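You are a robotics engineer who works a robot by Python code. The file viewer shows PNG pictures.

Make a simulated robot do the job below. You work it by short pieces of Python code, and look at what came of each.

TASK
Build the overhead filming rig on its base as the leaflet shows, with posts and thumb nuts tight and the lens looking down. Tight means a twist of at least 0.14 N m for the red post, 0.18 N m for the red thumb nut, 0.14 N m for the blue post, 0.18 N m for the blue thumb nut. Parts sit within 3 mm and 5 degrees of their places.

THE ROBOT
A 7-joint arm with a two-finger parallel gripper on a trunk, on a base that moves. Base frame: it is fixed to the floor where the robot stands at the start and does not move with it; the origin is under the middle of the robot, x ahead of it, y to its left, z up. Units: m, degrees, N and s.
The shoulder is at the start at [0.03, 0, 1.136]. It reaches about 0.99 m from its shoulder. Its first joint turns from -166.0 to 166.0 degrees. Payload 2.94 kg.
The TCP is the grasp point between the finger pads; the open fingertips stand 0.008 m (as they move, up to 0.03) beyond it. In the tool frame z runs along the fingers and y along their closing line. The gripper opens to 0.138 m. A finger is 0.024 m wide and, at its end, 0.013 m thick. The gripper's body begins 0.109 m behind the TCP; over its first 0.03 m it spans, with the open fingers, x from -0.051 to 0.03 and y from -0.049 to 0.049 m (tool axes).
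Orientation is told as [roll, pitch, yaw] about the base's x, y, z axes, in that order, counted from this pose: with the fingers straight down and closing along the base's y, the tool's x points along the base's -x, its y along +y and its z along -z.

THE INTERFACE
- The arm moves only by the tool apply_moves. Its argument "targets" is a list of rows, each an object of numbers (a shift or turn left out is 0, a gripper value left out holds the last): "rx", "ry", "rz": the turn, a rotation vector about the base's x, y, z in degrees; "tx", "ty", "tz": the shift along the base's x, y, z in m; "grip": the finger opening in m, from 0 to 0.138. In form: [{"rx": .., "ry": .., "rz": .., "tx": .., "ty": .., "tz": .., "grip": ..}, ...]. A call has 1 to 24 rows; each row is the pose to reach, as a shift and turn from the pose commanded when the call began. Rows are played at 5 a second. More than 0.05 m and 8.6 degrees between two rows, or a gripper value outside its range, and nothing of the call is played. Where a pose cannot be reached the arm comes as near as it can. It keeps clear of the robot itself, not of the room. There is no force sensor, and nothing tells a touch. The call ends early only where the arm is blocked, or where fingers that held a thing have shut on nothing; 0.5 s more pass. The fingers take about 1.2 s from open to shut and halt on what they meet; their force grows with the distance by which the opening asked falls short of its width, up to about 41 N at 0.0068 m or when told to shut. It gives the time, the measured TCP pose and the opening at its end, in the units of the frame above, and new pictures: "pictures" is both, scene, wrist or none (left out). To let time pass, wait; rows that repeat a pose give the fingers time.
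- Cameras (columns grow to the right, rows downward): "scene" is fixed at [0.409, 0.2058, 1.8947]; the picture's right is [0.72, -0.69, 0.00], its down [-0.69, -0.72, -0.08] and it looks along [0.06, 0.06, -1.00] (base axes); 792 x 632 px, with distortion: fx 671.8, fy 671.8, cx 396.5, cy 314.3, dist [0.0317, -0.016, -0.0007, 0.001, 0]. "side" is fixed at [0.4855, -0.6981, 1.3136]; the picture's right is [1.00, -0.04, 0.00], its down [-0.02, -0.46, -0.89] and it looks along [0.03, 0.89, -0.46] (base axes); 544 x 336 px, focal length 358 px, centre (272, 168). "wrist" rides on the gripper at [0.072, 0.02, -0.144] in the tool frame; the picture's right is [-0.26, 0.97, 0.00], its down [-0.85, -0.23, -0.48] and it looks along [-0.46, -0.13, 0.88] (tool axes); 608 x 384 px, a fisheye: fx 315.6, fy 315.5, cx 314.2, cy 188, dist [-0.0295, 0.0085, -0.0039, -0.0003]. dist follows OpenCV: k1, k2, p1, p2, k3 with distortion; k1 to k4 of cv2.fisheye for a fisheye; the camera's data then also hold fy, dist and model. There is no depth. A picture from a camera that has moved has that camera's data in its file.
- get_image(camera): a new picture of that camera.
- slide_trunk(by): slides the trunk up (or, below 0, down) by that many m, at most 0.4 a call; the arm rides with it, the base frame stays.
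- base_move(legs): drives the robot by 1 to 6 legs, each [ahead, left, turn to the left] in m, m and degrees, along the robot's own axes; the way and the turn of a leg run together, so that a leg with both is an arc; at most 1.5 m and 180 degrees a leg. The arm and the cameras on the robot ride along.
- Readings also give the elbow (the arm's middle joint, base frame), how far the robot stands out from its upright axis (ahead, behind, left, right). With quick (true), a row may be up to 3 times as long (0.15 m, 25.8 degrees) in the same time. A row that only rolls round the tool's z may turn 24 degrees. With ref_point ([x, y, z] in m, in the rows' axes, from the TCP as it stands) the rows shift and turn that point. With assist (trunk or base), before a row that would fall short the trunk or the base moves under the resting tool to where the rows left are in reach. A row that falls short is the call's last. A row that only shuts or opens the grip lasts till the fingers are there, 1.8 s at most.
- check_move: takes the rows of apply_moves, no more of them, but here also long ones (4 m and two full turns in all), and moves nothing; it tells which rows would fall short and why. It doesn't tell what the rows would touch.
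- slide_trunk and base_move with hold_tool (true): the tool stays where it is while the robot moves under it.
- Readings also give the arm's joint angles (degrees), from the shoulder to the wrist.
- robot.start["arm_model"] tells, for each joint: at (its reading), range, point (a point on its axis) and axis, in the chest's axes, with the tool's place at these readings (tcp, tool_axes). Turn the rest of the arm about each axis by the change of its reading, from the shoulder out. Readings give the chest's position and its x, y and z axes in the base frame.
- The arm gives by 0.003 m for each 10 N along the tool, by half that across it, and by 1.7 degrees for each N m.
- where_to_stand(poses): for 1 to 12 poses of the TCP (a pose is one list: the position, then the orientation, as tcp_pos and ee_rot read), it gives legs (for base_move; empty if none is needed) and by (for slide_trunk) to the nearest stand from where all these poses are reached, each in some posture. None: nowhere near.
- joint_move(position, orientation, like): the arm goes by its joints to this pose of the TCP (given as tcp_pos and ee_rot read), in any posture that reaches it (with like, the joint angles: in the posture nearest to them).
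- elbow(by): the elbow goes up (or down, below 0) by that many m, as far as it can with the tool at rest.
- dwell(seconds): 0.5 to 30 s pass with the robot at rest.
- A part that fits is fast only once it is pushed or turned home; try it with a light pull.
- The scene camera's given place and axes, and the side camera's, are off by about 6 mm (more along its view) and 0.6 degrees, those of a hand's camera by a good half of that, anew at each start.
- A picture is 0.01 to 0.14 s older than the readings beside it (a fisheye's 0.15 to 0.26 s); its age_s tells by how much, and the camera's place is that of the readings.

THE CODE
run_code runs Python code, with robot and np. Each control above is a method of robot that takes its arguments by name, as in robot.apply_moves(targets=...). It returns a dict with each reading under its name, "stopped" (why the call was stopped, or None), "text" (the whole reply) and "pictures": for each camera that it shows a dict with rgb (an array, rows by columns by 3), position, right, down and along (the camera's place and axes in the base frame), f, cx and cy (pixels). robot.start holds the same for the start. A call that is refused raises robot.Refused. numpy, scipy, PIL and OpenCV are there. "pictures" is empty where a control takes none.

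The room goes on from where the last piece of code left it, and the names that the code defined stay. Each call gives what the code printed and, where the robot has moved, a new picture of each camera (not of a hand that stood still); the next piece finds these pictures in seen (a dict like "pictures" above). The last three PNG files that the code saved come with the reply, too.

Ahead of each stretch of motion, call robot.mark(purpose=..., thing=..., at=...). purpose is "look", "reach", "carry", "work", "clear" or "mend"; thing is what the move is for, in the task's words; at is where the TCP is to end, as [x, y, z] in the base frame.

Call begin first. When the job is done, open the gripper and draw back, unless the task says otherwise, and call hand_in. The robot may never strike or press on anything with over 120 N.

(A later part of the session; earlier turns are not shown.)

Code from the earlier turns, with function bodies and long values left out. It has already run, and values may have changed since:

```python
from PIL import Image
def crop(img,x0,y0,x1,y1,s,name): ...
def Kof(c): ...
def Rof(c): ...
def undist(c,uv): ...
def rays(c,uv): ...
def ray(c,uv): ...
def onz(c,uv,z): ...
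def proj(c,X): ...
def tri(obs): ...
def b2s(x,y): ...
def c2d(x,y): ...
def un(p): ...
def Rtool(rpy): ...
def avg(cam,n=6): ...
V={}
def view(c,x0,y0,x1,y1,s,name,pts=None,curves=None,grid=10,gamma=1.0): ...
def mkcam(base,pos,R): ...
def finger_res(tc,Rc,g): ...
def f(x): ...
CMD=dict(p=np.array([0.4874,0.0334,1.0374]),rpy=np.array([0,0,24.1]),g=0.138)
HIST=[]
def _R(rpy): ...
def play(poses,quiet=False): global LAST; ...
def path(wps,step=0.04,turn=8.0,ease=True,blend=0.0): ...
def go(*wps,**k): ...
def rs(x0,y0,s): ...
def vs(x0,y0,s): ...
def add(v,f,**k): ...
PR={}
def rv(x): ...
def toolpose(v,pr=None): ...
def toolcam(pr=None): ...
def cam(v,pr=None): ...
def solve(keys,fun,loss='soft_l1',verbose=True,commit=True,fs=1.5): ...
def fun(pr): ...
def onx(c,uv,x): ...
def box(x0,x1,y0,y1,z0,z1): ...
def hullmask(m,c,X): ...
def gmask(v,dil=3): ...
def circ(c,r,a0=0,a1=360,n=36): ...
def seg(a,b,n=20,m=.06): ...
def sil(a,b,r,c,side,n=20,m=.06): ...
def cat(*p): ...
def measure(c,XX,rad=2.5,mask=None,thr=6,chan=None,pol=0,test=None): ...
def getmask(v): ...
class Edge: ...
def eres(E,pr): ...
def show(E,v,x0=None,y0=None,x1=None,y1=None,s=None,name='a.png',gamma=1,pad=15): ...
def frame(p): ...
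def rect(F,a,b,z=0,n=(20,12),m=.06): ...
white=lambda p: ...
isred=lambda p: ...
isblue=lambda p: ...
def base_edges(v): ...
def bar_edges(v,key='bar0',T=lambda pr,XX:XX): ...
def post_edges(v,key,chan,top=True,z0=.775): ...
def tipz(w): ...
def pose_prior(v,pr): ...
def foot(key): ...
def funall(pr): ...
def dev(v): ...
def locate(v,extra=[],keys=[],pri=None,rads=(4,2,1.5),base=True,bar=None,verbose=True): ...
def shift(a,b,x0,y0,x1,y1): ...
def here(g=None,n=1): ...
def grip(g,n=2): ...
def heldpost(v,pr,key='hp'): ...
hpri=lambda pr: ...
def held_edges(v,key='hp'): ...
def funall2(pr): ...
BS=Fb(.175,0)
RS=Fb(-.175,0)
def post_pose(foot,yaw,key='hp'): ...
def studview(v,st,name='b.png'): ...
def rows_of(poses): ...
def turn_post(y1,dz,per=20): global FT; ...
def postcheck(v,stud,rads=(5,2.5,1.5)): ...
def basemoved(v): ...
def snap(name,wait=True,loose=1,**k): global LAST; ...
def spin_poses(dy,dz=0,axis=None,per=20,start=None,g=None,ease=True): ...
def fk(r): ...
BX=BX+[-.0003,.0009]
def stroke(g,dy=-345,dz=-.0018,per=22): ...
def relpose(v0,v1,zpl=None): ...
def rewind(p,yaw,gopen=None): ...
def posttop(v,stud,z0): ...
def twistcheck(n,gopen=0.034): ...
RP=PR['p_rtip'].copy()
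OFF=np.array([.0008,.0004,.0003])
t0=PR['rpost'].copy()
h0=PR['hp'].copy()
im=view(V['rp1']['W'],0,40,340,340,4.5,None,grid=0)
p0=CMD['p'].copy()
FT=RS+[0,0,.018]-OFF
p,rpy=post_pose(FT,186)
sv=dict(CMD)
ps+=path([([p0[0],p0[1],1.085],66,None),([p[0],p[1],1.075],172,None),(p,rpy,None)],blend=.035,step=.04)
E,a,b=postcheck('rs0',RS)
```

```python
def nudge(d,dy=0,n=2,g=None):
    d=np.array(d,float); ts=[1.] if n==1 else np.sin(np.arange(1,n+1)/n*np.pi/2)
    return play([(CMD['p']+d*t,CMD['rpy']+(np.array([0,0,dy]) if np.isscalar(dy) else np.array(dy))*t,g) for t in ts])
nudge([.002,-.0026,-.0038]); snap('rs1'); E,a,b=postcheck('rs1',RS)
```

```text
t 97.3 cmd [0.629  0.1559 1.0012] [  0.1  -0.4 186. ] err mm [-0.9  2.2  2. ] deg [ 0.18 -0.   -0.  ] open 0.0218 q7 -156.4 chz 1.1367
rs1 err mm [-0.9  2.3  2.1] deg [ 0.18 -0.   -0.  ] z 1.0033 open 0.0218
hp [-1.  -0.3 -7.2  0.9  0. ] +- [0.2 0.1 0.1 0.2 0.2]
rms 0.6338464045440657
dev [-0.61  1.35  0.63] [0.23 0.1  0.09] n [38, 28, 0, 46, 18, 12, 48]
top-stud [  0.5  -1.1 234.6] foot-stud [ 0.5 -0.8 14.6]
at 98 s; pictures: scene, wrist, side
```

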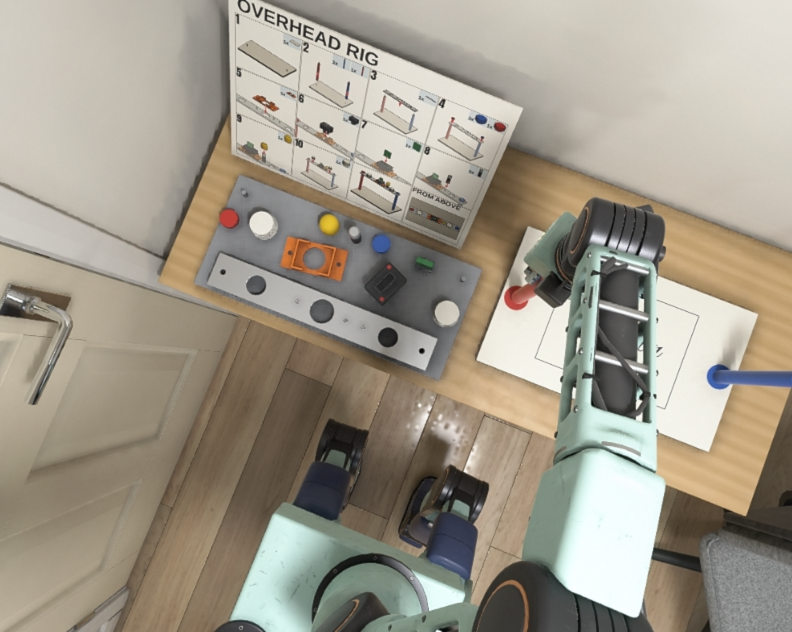

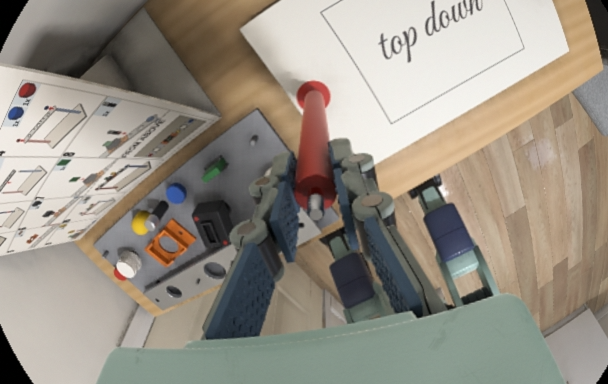

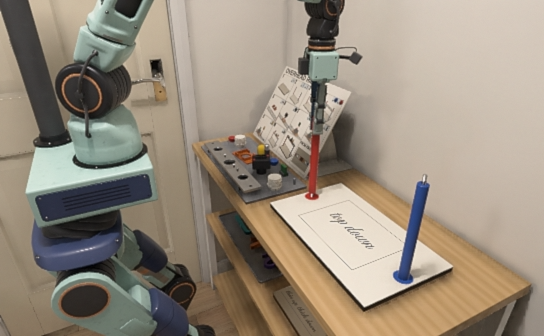

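```python
p0=CMD['p'].copy()
play([(p0+[0,.0006,dz],CMD['rpy'],None) for dz in (-.002,-.005,-.008,-.011)]); snap('rs2',loose=5); E,a,b=postcheck('rs2',RS)
```

```text
t 98.8 cmd [0.629  0.1565 0.9902] [  0.1  -0.4 186. ] err mm [-0.3  2.   1.7] deg [0.27 0.11 0.1 ] open 0.0218 q7 -155.9 chz 1.1367
rs2 err mm [-0.3  2.   1.7] deg [0.27 0.11 0.1 ] z 0.9919 open 0.0218
hp [-1.3 -0.6 -7.3  2.3  1.1] +- [0.2 0.1 0.1 0.2 0.2]
rms 0.6193383023258893
dev [-1.3   2.01  1.68] [0.4  0.36 0.18] n [38, 28, 0, 47, 16, 12, 47]
top-stud [ -0.5   0.4 224.7] foot-stud [0.2 0.1 4.7]
at 99 s; pictures: scene, wrist, side
```

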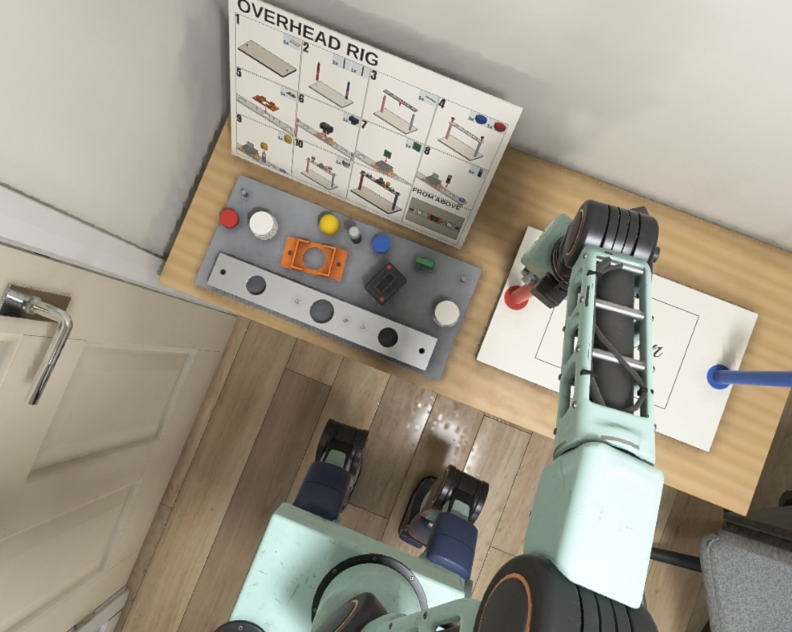

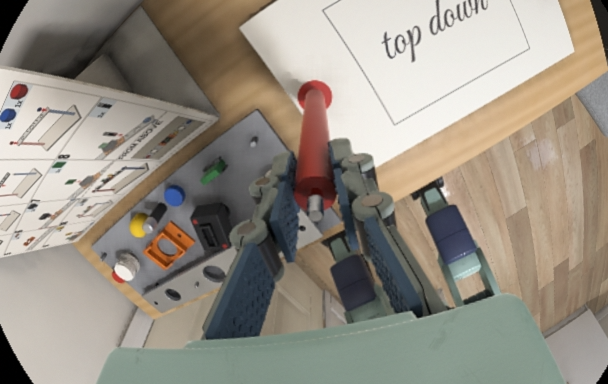

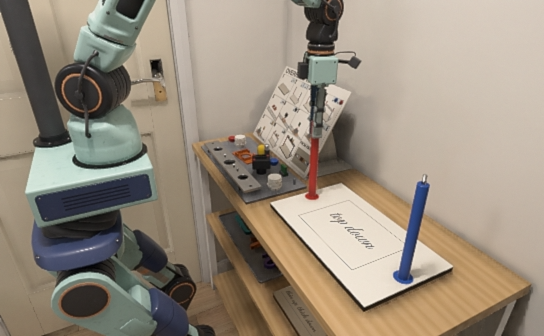

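```python
robot.mark(purpose='work',thing='red post',at=[float(RS[0]),float(RS[1]),0.987])
AX=CMD['p']+Rtool(CMD['rpy'])@np.array([-.0011,-.0003,0]); print(AX)
st=(CMD['p']+[0,0,-.002],CMD['rpy'].copy(),None)
ps=[st]+spin_poses(-342,-.001,axis=AX,start=st,per=21)
print(robot.check_move(targets=rows_of(ps))['text'])
play(ps); snap('rs3',loose=5); E,a,b=postcheck('rs3',RS); print(fk(LAST)[0])
z=toolpose('rs3')[0][2]
play([(np.r_[CMD['p'][:2],z+.002],CMD['rpy'],None)]); print(fk(LAST)[0])
```

```text
[0.6278 0.1567 0.9902]
every row is in reach
t 103.5 cmd [0.629  0.1569 0.9872] [   0.1   -0.4 -156. ] err mm [-1.7  1.6  4.7] deg [0.17 0.05 0.6 ] open 0.0218 q7 150.3 chz 1.1368
rs3 err mm [-1.7  1.5  4.7] deg [0.17 0.05 0.5 ] z 0.9919 open 0.0218
hp [-1.2 -0.5 -7.3  2.1  1. ] +- [0.2 0.1 0.1 0.2 0.2]
rms 0.5879989965919922
dev [-1.48  1.32  3.78] [0.42 0.36 0.45] n [40, 28, 30, 47, 19, 12, 47]
top-stud [ -0.7  -0.5 223.8] foot-stud [0.2 0.2 3.8]
[0.6273 0.1595 0.9916]
t 104.3 cmd [0.629  0.1569 0.993 ] [   0.1   -0.4 -156. ] err mm [-1.7  1.4 -1.1] deg [0.26 0.1  0.5 ] open 0.0218 q7 150.4 chz 1.1362
[0.6268 0.1595 0.9911]
at 104 s; pictures: scene, wrist, side
```

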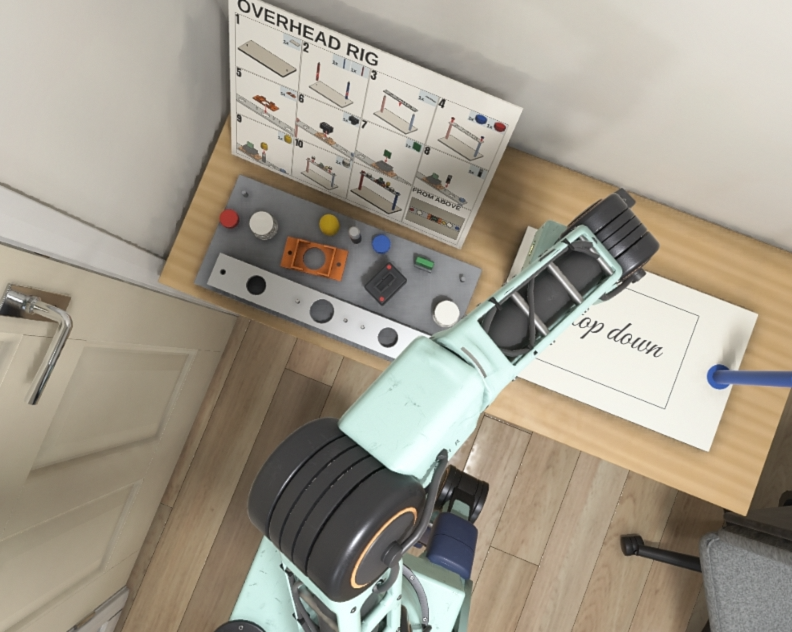

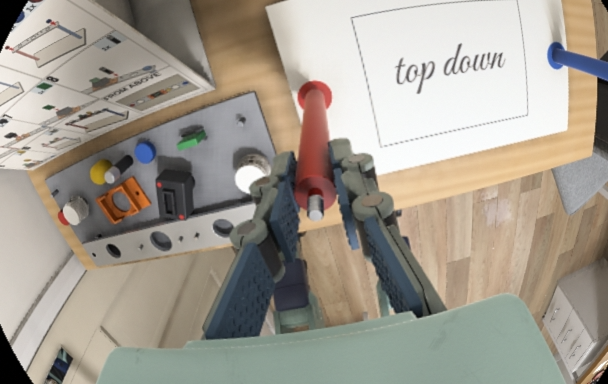

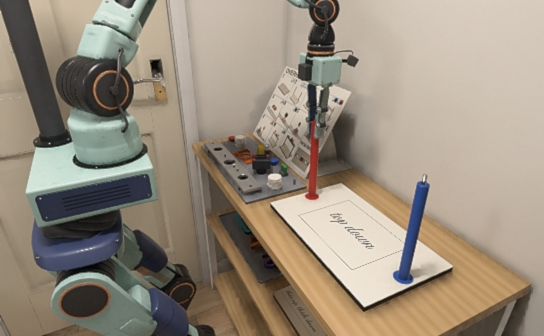

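```python
RX=np.array([0.6277,0.1571])
rewind([*RX,0.9905],188,0.034)
stroke(0.0,dy=-346,dz=-.0022); x=twistcheck('rs4'); posttop('rs4b',RS,.998)
if -np.degrees(x[5]*1e-3)/1.7<0.15:
    rewind([*RX,0.9890],188)
    stroke(0.0,dy=-346,dz=-.0022); x=twistcheck('rs5'); posttop('rs5b',RS,.997)
```

```text
t 108.4 cmd [0.6277 0.1571 0.9905] [  0.  -0. 188.] err mm [-0.7  2.1  1.7] deg [-0.21  0.07  0.2 ] open 0.0336 q7 -158.2 chz 1.1363
t 113.2 cmd [0.6277 0.1571 0.9883] [   0.    0. -158.] err mm [-0.2  2.5  1.6] deg [ 0.3 -0.2  0. ] open 0.0216 q7 152.4 chz 1.1364
rs4a err mm [-0.2  2.5  1.6] deg [ 0.17 -0.15 -0.1 ] z 0.9899 open 0.0216
t 114.3 cmd [0.6277 0.1571 0.9883] [   0.    0. -158.] err mm [-0.3  1.6  2. ] deg [ 0.17 -0.15  0.1 ] open 0.0339 q7 152.1 chz 1.1363
rs4b err mm [-0.3  1.9  2. ] deg [ 0.13 -0.05  0.4 ] z 0.9903 open 0.0339
rel rs4a rs4b mm [-0.66 -0.56 -1.14] deg [-0.069  0.062  0.474] n 171 => twist -0.28 Nm
rs4b post top - 0.220 above base (mm): 3.6 rel tool [-0.4  0.8  9.9]
t 118.5 cmd [0.6277 0.1571 0.989 ] [  0.   0. 188.] err mm [-0.3  1.8  1.7] deg [-0.08 -0.11  0.4 ] open 0.0339 q7 -158.5 chz 1.1369
t 123.3 cmd [0.6277 0.1571 0.9868] [   0.    0. -158.] err mm [-1.4  1.8  0.7] deg [ 0.26 -0.11 -0.1 ] open 0.022 q7 152.1 chz 1.1365
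rs5a err mm [-1.4  1.8  0.7] deg [ 0.17 -0.15 -0.2 ] z 0.9875 open 0.022
t 124.7 cmd [0.6277 0.1571 0.9868] [   0.    0. -158.] err mm [-0.1  1.4  0.7] deg [ 0.17 -0.15  0.  ] open 0.0338 q7 152.0 chz 1.1365
rs5b err mm [-0.1  1.5  0.8] deg [ 0.17 -0.15  0.  ] z 0.9876 open 0.0338
rel rs5a rs5b mm [ 0.64  0.13 -1.11] deg [-0.077  0.1    0.223] n 173 => twist -0.13 Nm
rs5b post top - 0.220 above base (mm): 2.5 rel tool [-0.5  0.3 10.7]
at 125 s; pictures: scene, wrist, side
```

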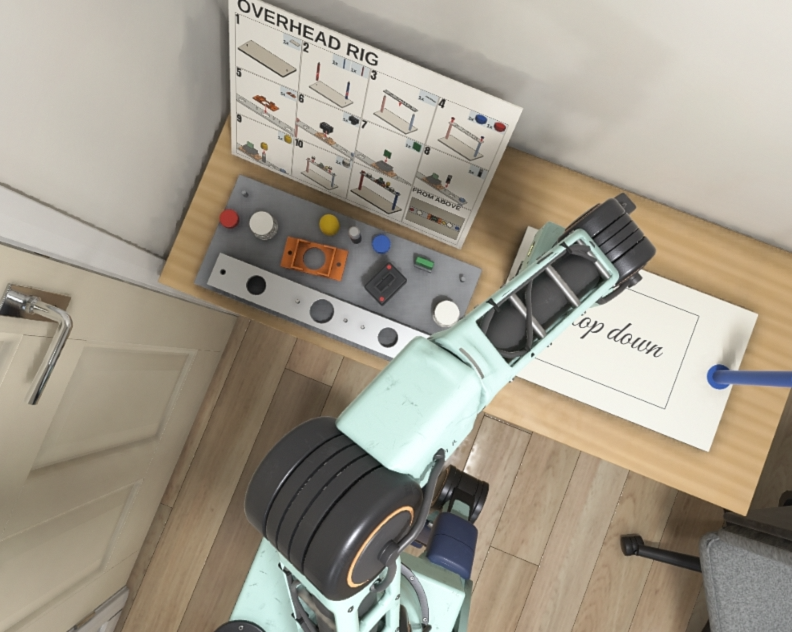

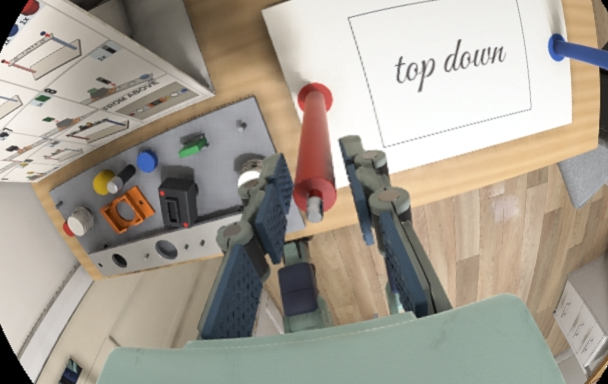

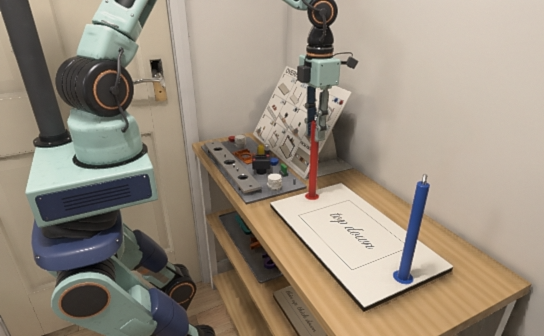

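```python
V['now']=dict(D=avg('side',12),S=avg('scene',8))
for k in ['bs15a']:
    print(k,shift(V[k]['D']['rgb'],V['now']['D']['rgb'],420,171,428,184),shift(V[k]['D']['rgb'],V['now']['D']['rgb'],419,178,427,188))
print(shift(V['bs5']['D']['rgb'],V['now']['D']['rgb'],419,171,428,186))
ks=['bs5','bs15a','now']
Image.fromarray(np.hstack([view(V[k]['D'],408,165,438,200,14,None,gamma=.6,pts=proj(cam('D'),[BS+[0,0,.22],BS+[0,0,.237]])) for k in ks])).save('a.png')
for k in ks:
    im=V[k]['D']['rgb'].astype(float); print(k,im[170:188,420,0].round(),im[170:188,424,0].round(),im[170:188,425,0].round(),sep='\n')
print(np.array([h[3][2] for h in HIST]).round(1))
```

```text
bs15a (array([ 0.23, -0.46]), 0.7) (array([ 0.17, -0.36]), 0.915)
(array([-0.21,  1.96]), 0.752)
bs5
[ 31.  29.  50.  56.  68. 101. 170. 212. 207.  98.  37.  36.  35.  38.  40.  35.  34.  35.]
[194. 172. 112.  90. 156. 214. 218. 218. 210. 111.  44.  38.  33.  36.  37.  27.  25.  25.]
[193. 169. 127. 128. 204. 196. 154. 120. 102.  51.  18.  17.  22.  36.  34.  26.  20.  21.]
bs15a
[ 34.  25.  22.  22.  25.  44.  56.  75. 102. 165. 190.  96.  32.  36.  34.  38.  54.  40.]
[197. 196. 195. 186. 140. 132. 208. 224. 230. 220. 174. 116.  58.  36.  28.  39.  38.  28.]
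[193. 193. 194. 184. 141. 107. 122. 120. 109. 105.  84.  53.  40.  16.  20.  36.  36.  30.]
now
[194. 193. 194. 193. 194. 194. 194. 194. 195. 197. 190. 120.  74.  68.  67.  71.  80.  52.]
[194. 194. 195. 186. 168. 205. 225. 231. 232. 233. 220. 142.  82.  70.  60.  66.  66.  47.]
[195. 194. 195. 188. 162. 162. 164. 149. 132. 131. 128.  89.  92.  97.  88.  67.  62.  48.]
[ 0.3  0.1  0.2  0.2  0.2  0.2  0.2  0.2  0.2  0.2 -0.  -0.  -0.   0.3  0.3  0.3  0.2  0.2 -0.3  0.1 -0.2 -0.2  0.1  0.1  0.2  0.2  0.2  0.2  0.3
  0.7  0.1  0.4  0.4  1.   0.6 -0.1  0.1  0.2  0.   0.   0.2 -0.   0.1  0.6  0.5  0.2  0.   0.1  0.4 -0.1  0. ]
at 125 s; pictures: a.png
```

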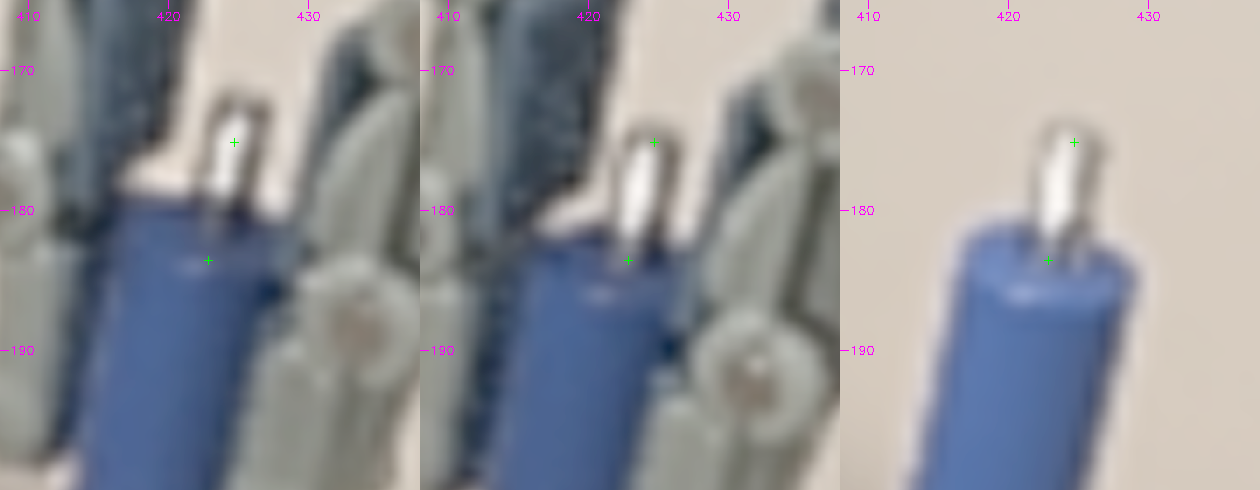

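```python
rewind([*RX,0.9890],188)
grip(0.0,3); snap('rs6',loose=3); locate('rs6',rads=(6,3,1.5),verbose=False)
st=(CMD['p']+[0,0,-.003],CMD['rpy'].copy(),None)
play([st]+spin_poses(-150,-.0005,start=st,per=16)); snap('rs7',loose=8); locate('rs7',rads=(6,3,1.5),verbose=False)
for v in ['rs6','rs7']: print(v,toolpose(v)[0],*dev(v)); posttop(v,RS,.996)
print(shift(V['rs6']['W']['rgb'],V['rs7']['W']['rgb'],303,170,328,225))
```

```text
t 128.8 cmd [0.6277 0.1571 0.989 ] [  0.   0. 188.] err mm [1.  1.5 0.9] deg [-0.06 -0.31 -0.  ] open 0.0338 q7 -158.0 chz 1.1367
t 130.0 cmd [0.6277 0.1571 0.989 ] [  0.   0. 188.] err mm [0.2 2.8 0. ] deg [ 0.04 -0.3   0.  ] open 0.0218 q7 -158.0 chz 1.1367
rs6 err mm [0.2 2.8 0. ] deg [ 0.04 -0.3   0.  ] z 0.989 open 0.0218
t 133.3 cmd [0.6277 0.1571 0.9855] [ 0.  0. 38.] err mm [-0.2  2.6  3. ] deg [0.02 0.14 0.3 ] open 0.0218 q7 -22.5 chz 1.1367
rs7 err mm [-0.1  2.6  3. ] deg [0.02 0.14 0.2 ] z 0.9885 open 0.0218
rs6 [0.6274 0.1586 0.9886] [-0.2801  1.4833 -0.4042] [ 0.1766 -0.0845  0.147 ]
rs6 post top - 0.220 above base (mm): 3.7 rel tool [-0.7  0.   9.5]
rs7 [0.6272 0.1586 0.9882] [-0.5036  1.4545  2.7244] [-0.0539  0.0964  0.2647]
rs7 post top - 0.220 above base (mm): 4.1 rel tool [-0.   0.3 10.2]
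(array([0.05, 0.88]), 0.792)
at 134 s; pictures: scene, wrist, side
```

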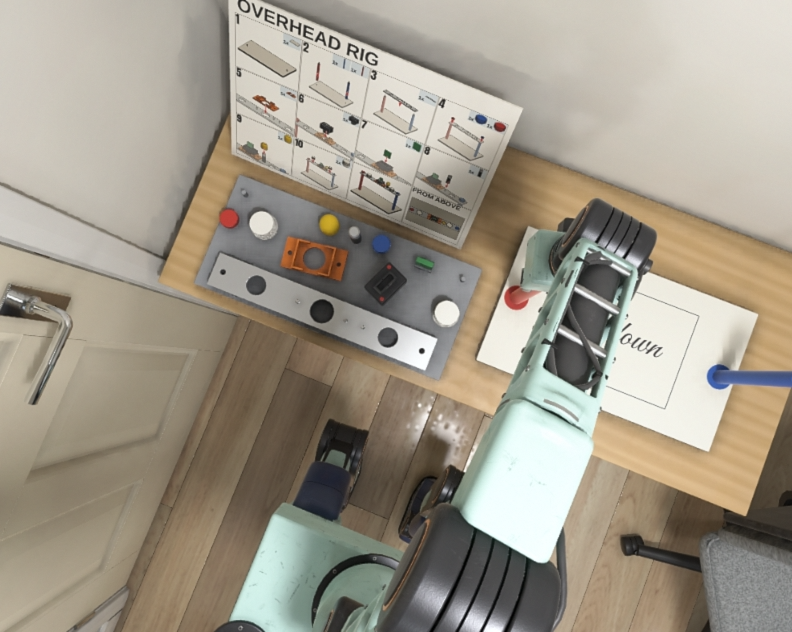

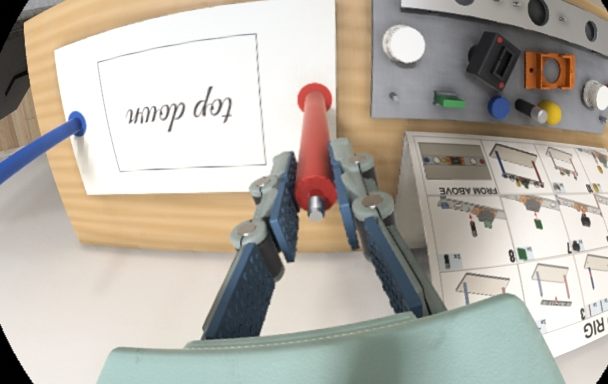

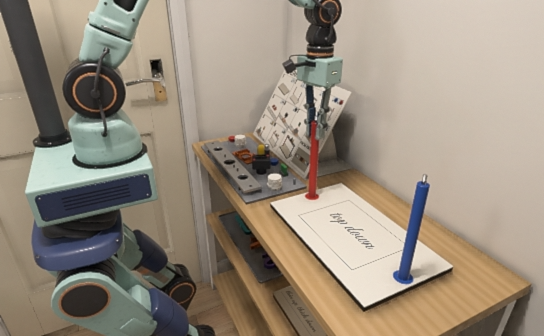

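```python
def zlag(v,stud=None):
    locate(v,rads=(6,3,1.5),verbose=False); print(v,'tool',toolpose(v)[0],'dev',*[x.round(2) for x in dev(v)])
    if stud is not None: posttop(v,stud,.996)
play(spin_poses(-196,-.0005,per=16)); snap('rs8',loose=8); zlag('rs8',RS)
```

```text
t 137.0 cmd [0.6277 0.1571 0.985 ] [   0.    0. -158.] err mm [0.1 1.9 3.2] deg [ 0.3 -0.2  0.3] open 0.0218 q7 151.3 chz 1.1365
rs8 err mm [0.1 1.9 3.2] deg [ 0.3 -0.2  0.3] z 0.9882 open 0.0218
rs8 tool [0.6276 0.1582 0.9872] dev [-0.12  1.11  2.18] [0.49 0.04 0.34]
rs8 post top - 0.220 above base (mm): 1.9 rel tool [-0.9  0.1  9.2]
at 138 s; pictures: scene, wrist, side
```

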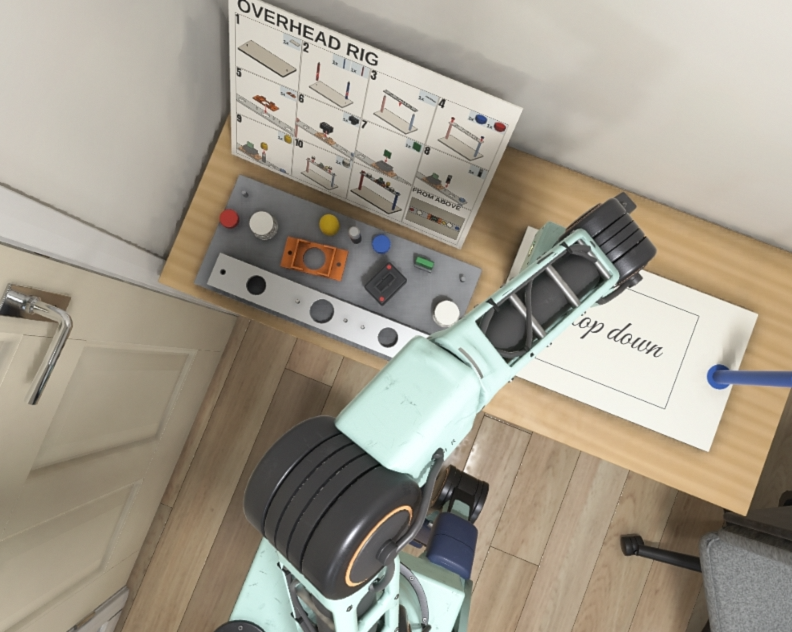

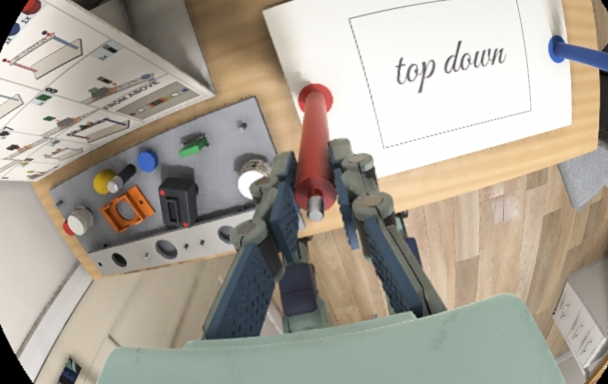

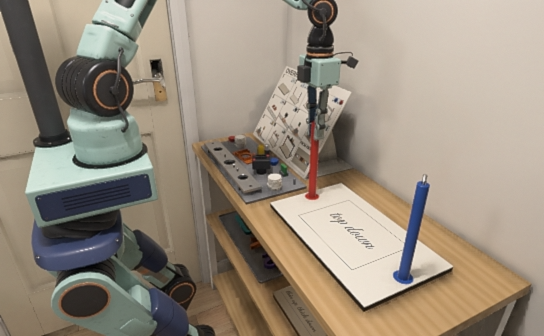

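```python
rewind([*RX,0.9885],85,0.034)
grip(0.0,3); snap('rs9',loose=3); zlag('rs9',RS)
st=(CMD['p']+[0,0,-.003],CMD['rpy'].copy(),None)
play([st]+spin_poses(-130,-.0003,start=st,per=12)); snap('rs10',loose=8); zlag('rs10',RS)
```

```text
t 140.8 cmd [0.6277 0.1571 0.9885] [ 0.  0. 85.] err mm [-0.2  0.9  1.4] deg [-0.01 -0.1   0.3 ] open 0.0336 q7 -64.9 chz 1.1365
t 142.0 cmd [0.6277 0.1571 0.9885] [ 0.  0. 85.] err mm [-0.1  0.9  1.3] deg [-0.01 -0.1   0.3 ] open 0.022 q7 -64.9 chz 1.1365
rs9 err mm [-0.1  0.9  1.3] deg [-0.01 -0.1   0.3 ] z 0.9898 open 0.022
rs9 tool [0.6274 0.1579 0.9896] dev [-0.32  0.79  1.14] [-0.06 -0.06  0.36]
rs9 post top - 0.220 above base (mm): 3.5 rel tool [-0.   0.7  8.4]
t 145.6 cmd [0.6277 0.1571 0.9852] [  0.   0. -45.] err mm [-0.7  1.1  1.9] deg [-0.07 -0.07  0.8 ] open 0.022 q7 51.4 chz 1.1361
rs10 err mm [-0.7  1.   1.9] deg [ 0.   -0.14  0.8 ] z 0.9871 open 0.022
rs10 tool [0.6271 0.158  0.9873] dev [-0.57  0.94  2.07] [-0.13 -0.18  0.89]
rs10 post top - 0.220 above base (mm): 1.6 rel tool [-0.3  0.2  8.8]
at 146 s; pictures: scene, wrist, side
```

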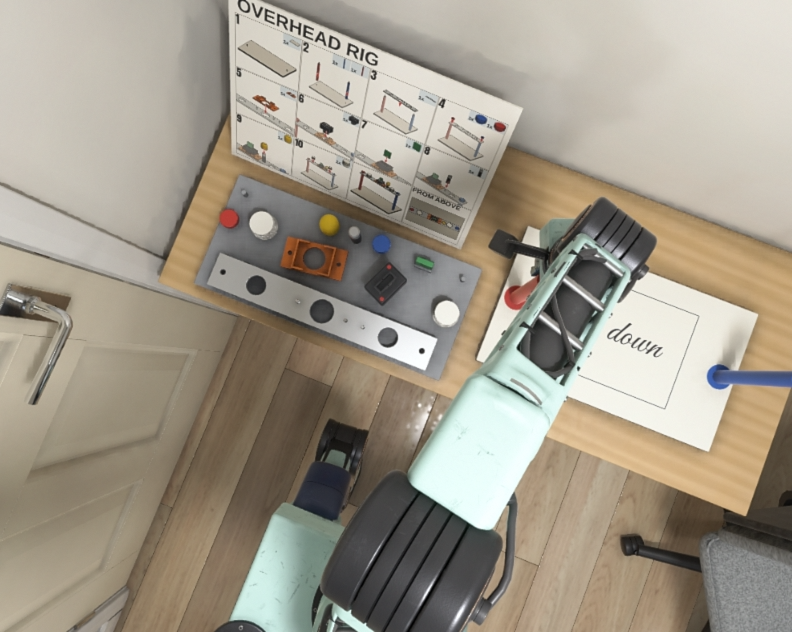

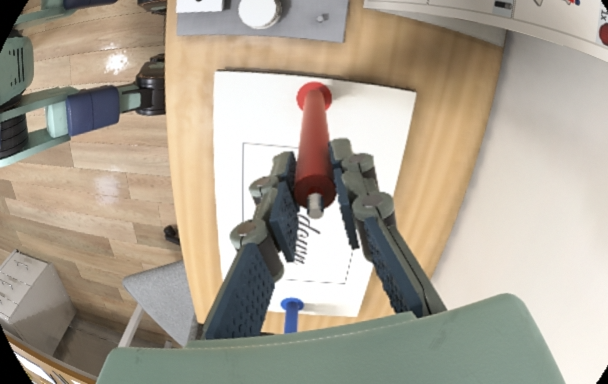

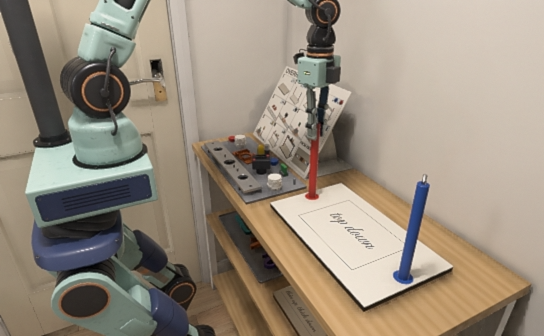

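```python
play(spin_poses(-20.4,0,per=5)); snap('rs11a',loose=8); zlag('rs11a',RS)
robot.mark(purpose='clear',thing='red post',at=[float(RX[0]),float(RX[1]),1.065])
grip(0.045,1); snap('rs11b'); relpose('rs11a','rs11b'); zlag('rs11b',RS); basemoved('rs11b')
# bar outline and side view of it
def outline(pr,c): return rect(frame(pr['bar0']),*pr['bard'][:2],n=(30,8))
E=[Edge(v,outline,sig=.8,chan=[.33]*3,pol=-1) for v in ['S','stand','bp1','bp2','bp0']]
for rad in (3,1.5):
    for e in E: e.meas(rad)
    b0=PR['bard'].copy(); solve(['bard'],lambda pr:np.r_[eres(E,pr),(pr['bard']-b0)[2:]/1e-5])
show(E,'stand',name='a.png'); view(V['now']['D'],195,130,275,210,12,'b.png',gamma=.7)
view(V['rs8']['W'],40,130,280,280,5,'c.png')
```

```text
t 147.4 cmd [0.6277 0.1571 0.9852] [  0.    0.  -65.4] err mm [ 1.3 -0.4  0.9] deg [ 0.13 -0.05  0.6 ] open 0.022 q7 69.6 chz 1.1361
rs11a err mm [ 1.3 -0.4  0.9] deg [0.09 0.04 0.5 ] z 0.9861 open 0.022
rs11a tool [0.6282 0.1569 0.9865] dev [ 0.55 -0.16  1.27] [-0.04  0.16  0.65]
rs11a post top - 0.220 above base (mm): 2.1 rel tool [-0.8  1.5 10.1]
t 148.6 cmd [0.6277 0.1571 0.9852] [  0.    0.  -65.4] err mm [-0.8  0.4  0.2] deg [-0.05 -0.13  0.  ] open 0.0448 q7 70.1 chz 1.1361
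rs11b err mm [-0.8  0.5  0.4] deg [ 0.04 -0.09 -0.  ] z 0.9856 open 0.0448
rel rs11a rs11b mm [-2.38  1.94  0.4 ] deg [-0.226 -0.542 -0.396] n 58 => twist 0.23 Nm
rs11b tool [0.627  0.1577 0.9853] dev [-0.69  0.56  0.06] [-0.02  0.03  0.1 ]
rs11b post top - 0.220 above base (mm): 2.4 rel tool [ 0.1  0.7 11.6]
base moved mm [0.09 0.04] deg -0.06
bard [191.9  28.  175.1   4.3 116.   16.1  19.5] +- [0.2 0.1 0.  0.  0.  0.  0. ]
rms 0.2152548241985488
bard [191.9  28.  175.1   4.3 116.   16.1  19.5] +- [0.2 0.1 0.  0.  0.  0.  0. ]
rms 0.21326284908372578
at 149 s; pictures: scene, wrist, side, a.png, b.png, c.png
```

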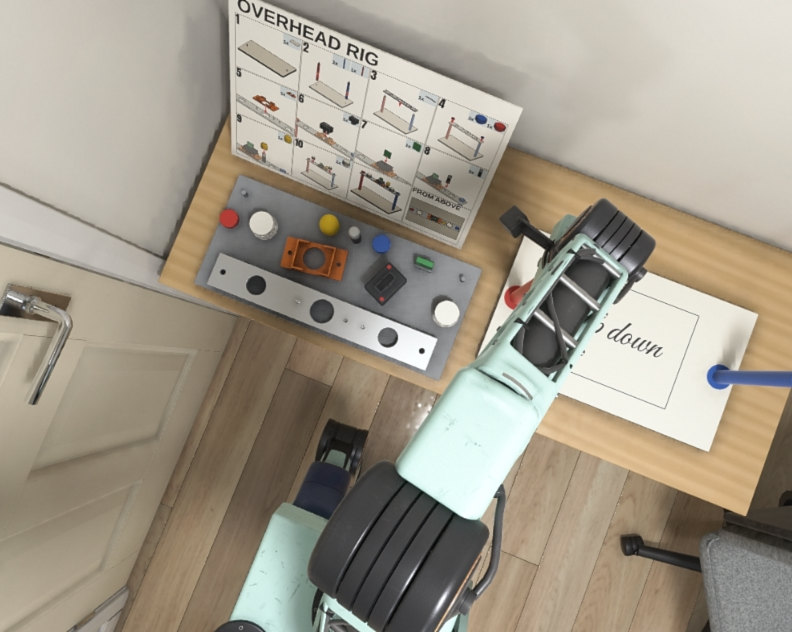

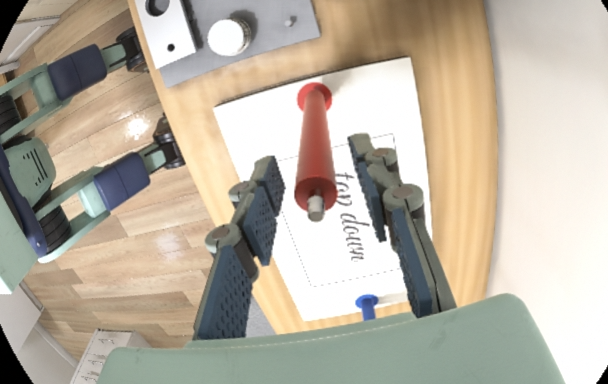

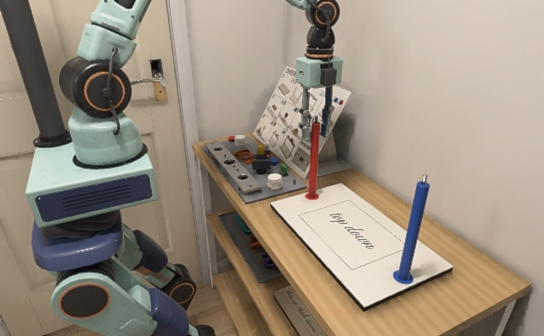

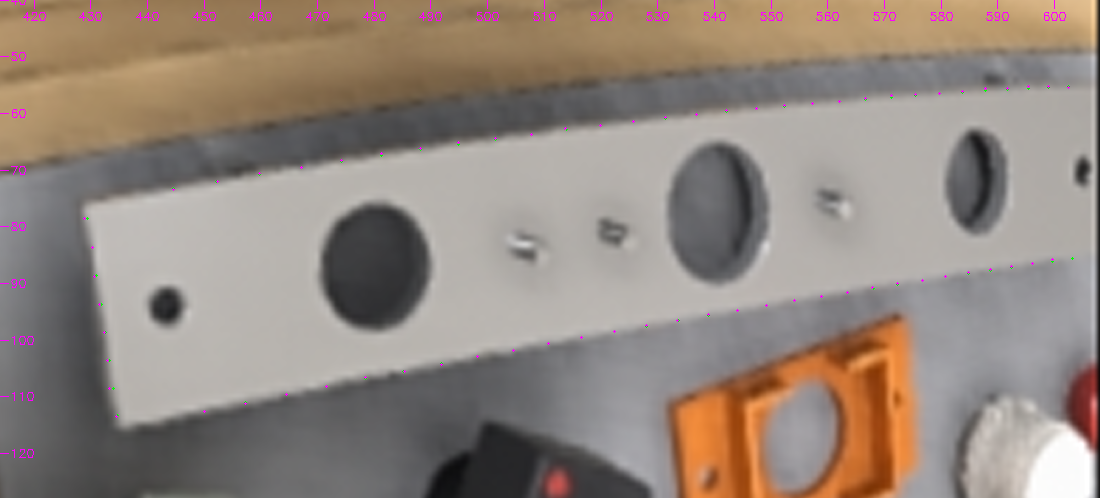

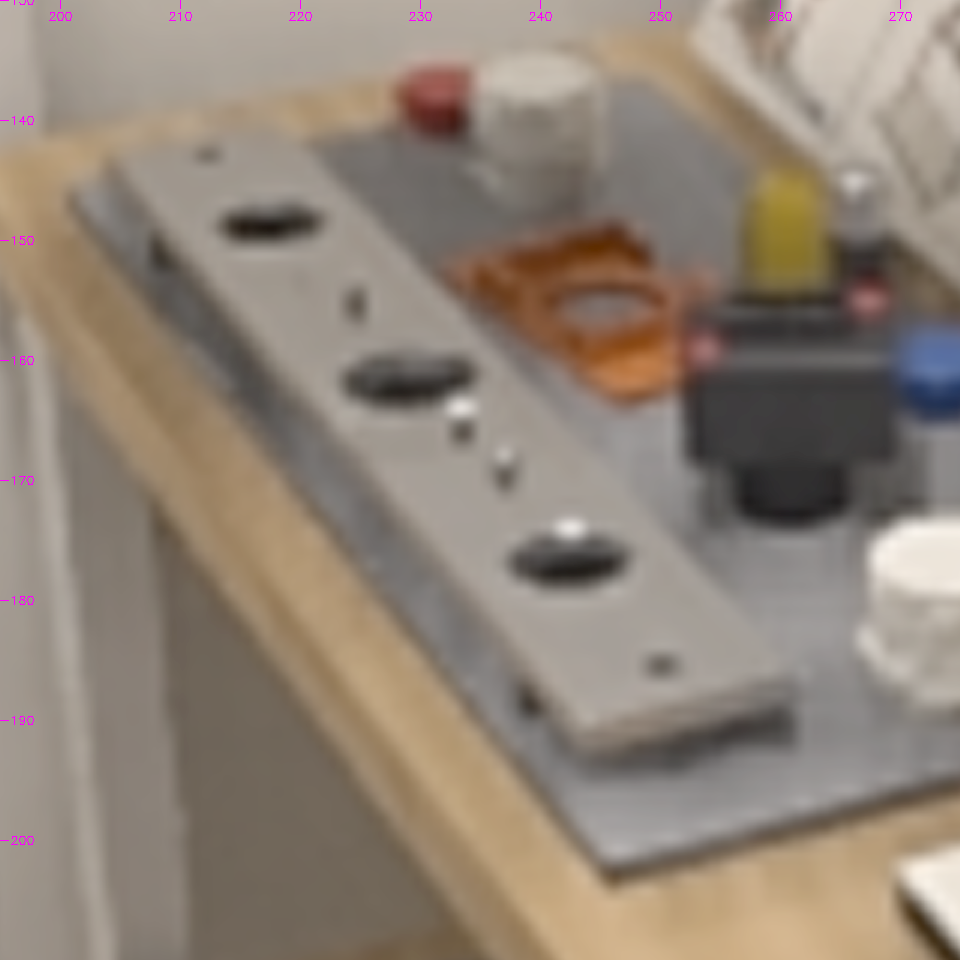

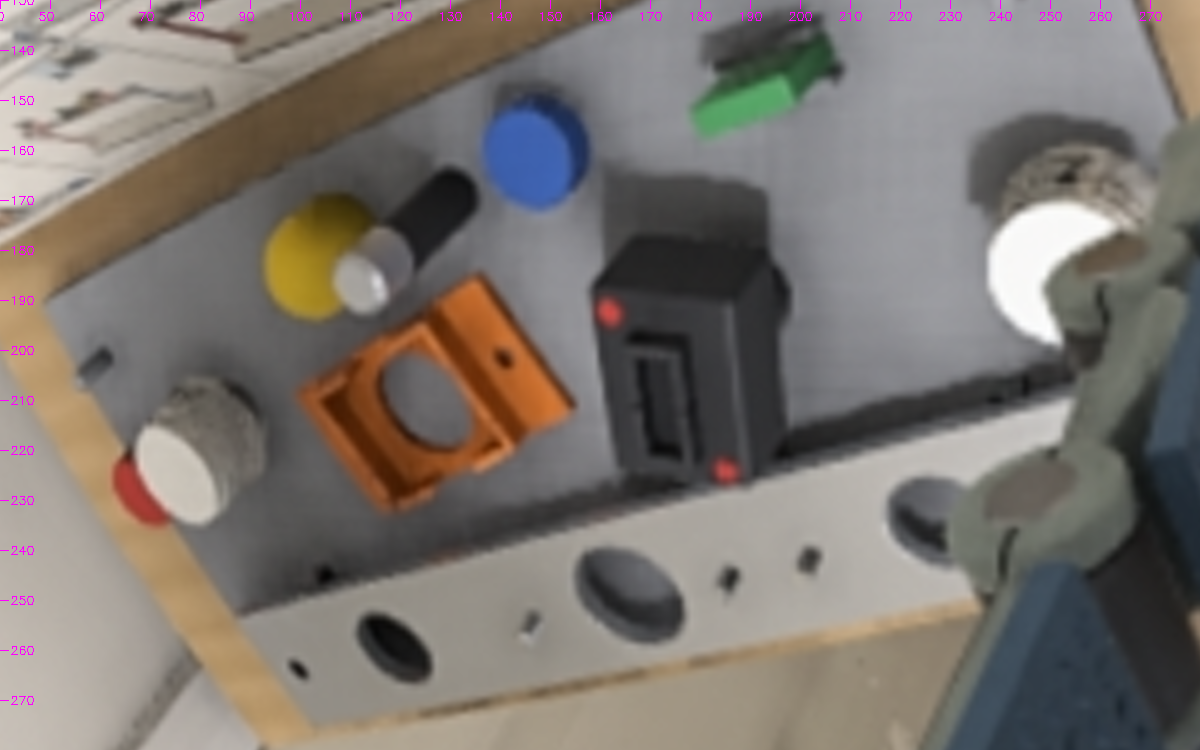

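```python
B0=PR['bar0'][:3].copy(); YB=np.degrees(PR['bar0'][3])-90-0.1
robot.mark(purpose='reach',thing='crossbar',at=[float(B0[0]),float(B0[1]),0.803])
OFF=np.array([.0003,.0007,.0003])
mid=np.r_[RX,0]+(np.r_[B0[:2],0]-np.r_[RX,0])*.3
ps=path([([*RX,1.07],YB,None),([mid[0],mid[1],1.06],YB,0.072),([B0[0]-OFF[0],B0[1]-OFF[1],0.90],YB,None),([B0[0]-OFF[0],B0[1]-OFF[1],0.845],YB,None)],blend=.02,step=.042)
print(len(ps),robot.check_move(targets=rows_of(ps))['text'])
play(ps); snap('br0')
def bar_edges(v,key='bar0',T=None,out=True,rng=(-1,1)):
    T=T or (lambda pr,XX:XX); F=lambda pr:frame(pr[key]) if key else frame(np.array([0,0,0,np.pi/2]))
    E=[Edge(v,lambda pr,c:T(pr,cat(*[circ(F(pr)(s*pr['bard'][2],0),pr['bard'][3],n=12) for s in (-1,1)])),chan=[.33]*3,pol=1),
       Edge(v,lambda pr,c:T(pr,cat(*[circ(F(pr)(s*pr['bard'][4],0),pr['bard'][5],n=30) for s in (-1,1)],circ(F(pr)(0,0),pr['bard'][6],n=40))),sig=.8)]
    if out: E.append(Edge(v,lambda pr,c:T(pr,rect(F(pr),*pr['bard'][:2],n=(50,8),m=.03)),sig=.8))
    return E
E=locate('br0',base=False,bar='bar0',rads=(5,2.5,1.5)); show(E,'br0',0,0,608,384,2.5)
print('bar rel tool',B0-toolpose('br0')[0])
Image.fromarray(np.hstack([view(cam('D:br0'),x-15,y-20,x+15,y+15,14,None,gamma=.6,pts=proj(cam('D'),[s_+[0,0,.22],s_+[0,0,.237]])) for s_ in (RS,BS) for x,y in [proj(cam('D'),s_+[0,0,.22])[0].astype(int)]])).save('b.png')
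```

```text
13 every row is in reach
t 152.2 cmd [0.3804 0.3619 0.845 ] [  0.    0.  -65.5] err mm [-1.3  0.9  2.2] deg [0.05 0.13 0.1 ] open 0.0716 q7 108.7 chz 1.1361
br0 err mm [-1.1  0.8  1.8] deg [0.18 0.08 0.1 ] z 0.8468 open 0.0716
v_br0 [-0.7  0.1 -1.3 -1.7 -0.2  0.4] +- [0.1 0.2 0.3 1.7 1.7 0.9]
rms 0.5849804029072765
dev [-1.78  0.83  0.52] [0.09 0.07 0.13] n [0, 70, 64]
bar rel tool [ 0.0021 -0.0001 -0.0585]
at 153 s; pictures: scene, wrist, side, a.png, b.png
```

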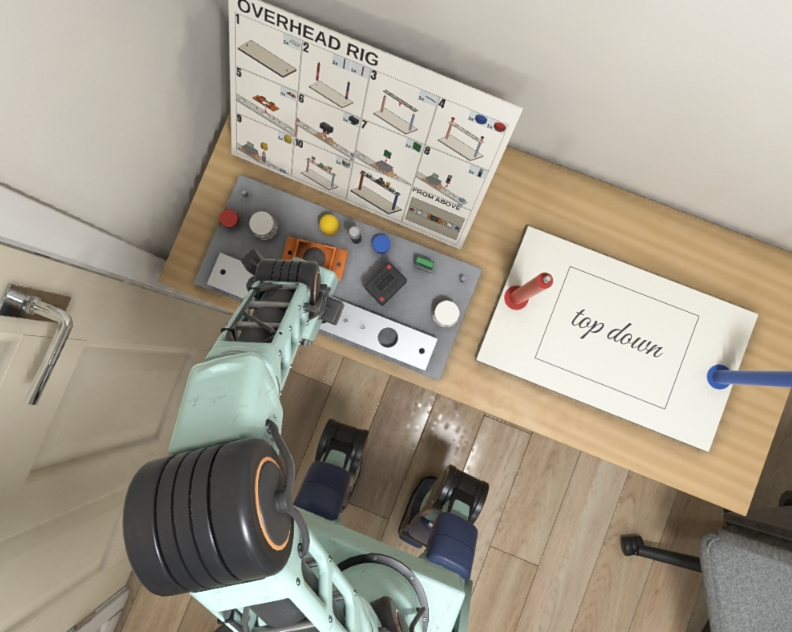

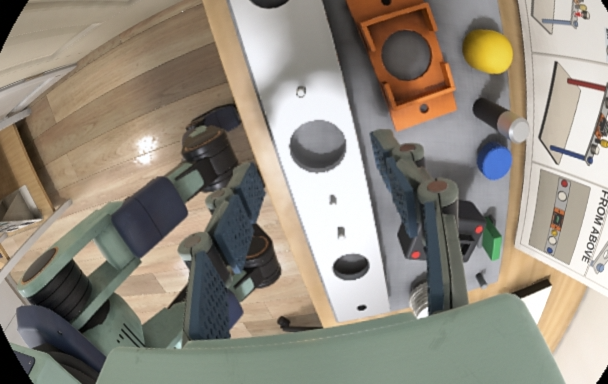

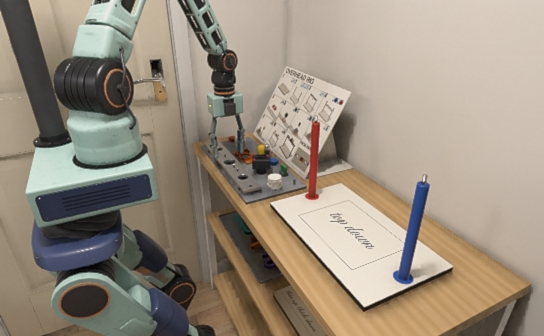

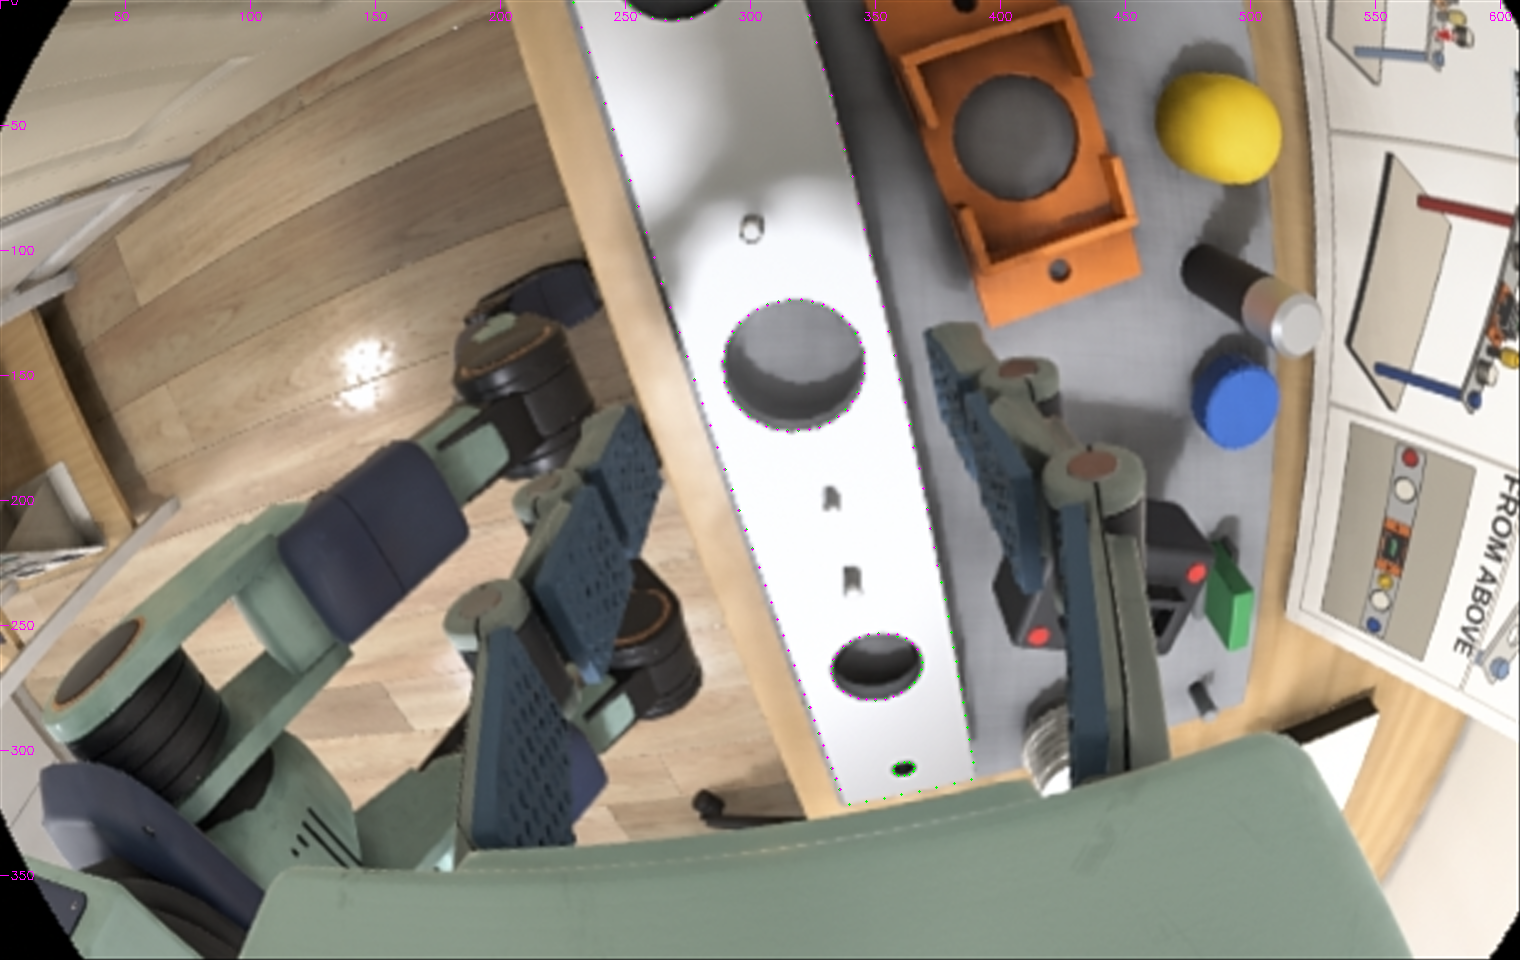

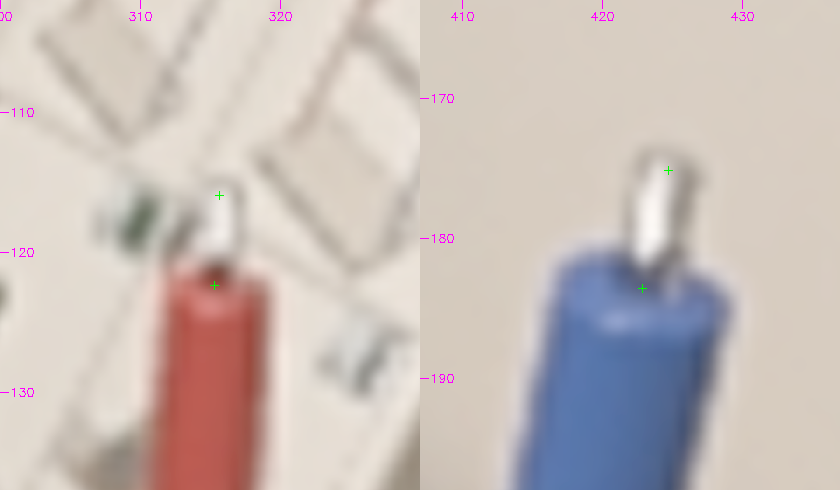

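```python
go((np.r_[CMD['p'][:2]+[.0019,-.0001],0.8025],YB,None),step=.02)
grip(0.0,3); snap('br1',loose=3)
E=locate('br1',base=False,bar='bar0',rads=(4,2,1.5))
def partpose(p4):
    a=p4[3]; return np.array(p4[:3]),np.array([[np.sin(a),np.cos(a),0],[-np.cos(a),np.sin(a),0],[0,0,1]])
H={}
def set_held(key,v,p,R):
    tp,tR=toolpose(v); H[key]=(tR.T@(p-tp),tR.T@R); PR[key]=np.zeros(6); print('held',key,(H[key][0]*1000).round(1))
def held_tool(key,pr=None):
    pr=pr or PR; return H[key][0]+pr[key][:3], rv(pr[key][3:])@H[key][1]
def held_world(key,v,pr=None):
    tp,tR=toolpose(v.split(':')[-1],pr); p,R=held_tool(key,pr); return tp+tR@p,tR@R
def HT(key,v):
    def T(pr,XX):
        p,R=held_world(key,v,pr); return XX[0]@R.T+p,XX[1]@R.T+p
    return T
set_held('hbar','br1',*partpose(PR['bar0']))
show(E,'br1',0,0,608,384,2.2)
```

```text
t 153.8 cmd [0.3823 0.3618 0.8025] [  0.    0.  -65.5] err mm [-0.5  1.5  1.3] deg [0.09 0.04 0.2 ] open 0.0716 q7 106.4 chz 1.1361
t 154.9 cmd [0.3823 0.3618 0.8025] [  0.    0.  -65.5] err mm [-0.5  1.1  0.8] deg [0.1  0.27 0.2 ] open 0.0557 q7 106.2 chz 1.1361
br1 err mm [-0.5  1.1  0.8] deg [0.01 0.22 0.2 ] z 0.8033 open 0.0557
v_br1 [-0.9 -0.6 -0.8  0.2  0.5 -0.2] +- [0.1 0.2 0.3 2.  2.5 1. ]
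rms 0.7078569787631417
dev [-1.42  0.5   0.02] [0.02 0.25 0.19] n [0, 55, 39]
held hbar [ 0.3  0.  15.5]
at 155 s; pictures: scene, wrist, side, a.png
```

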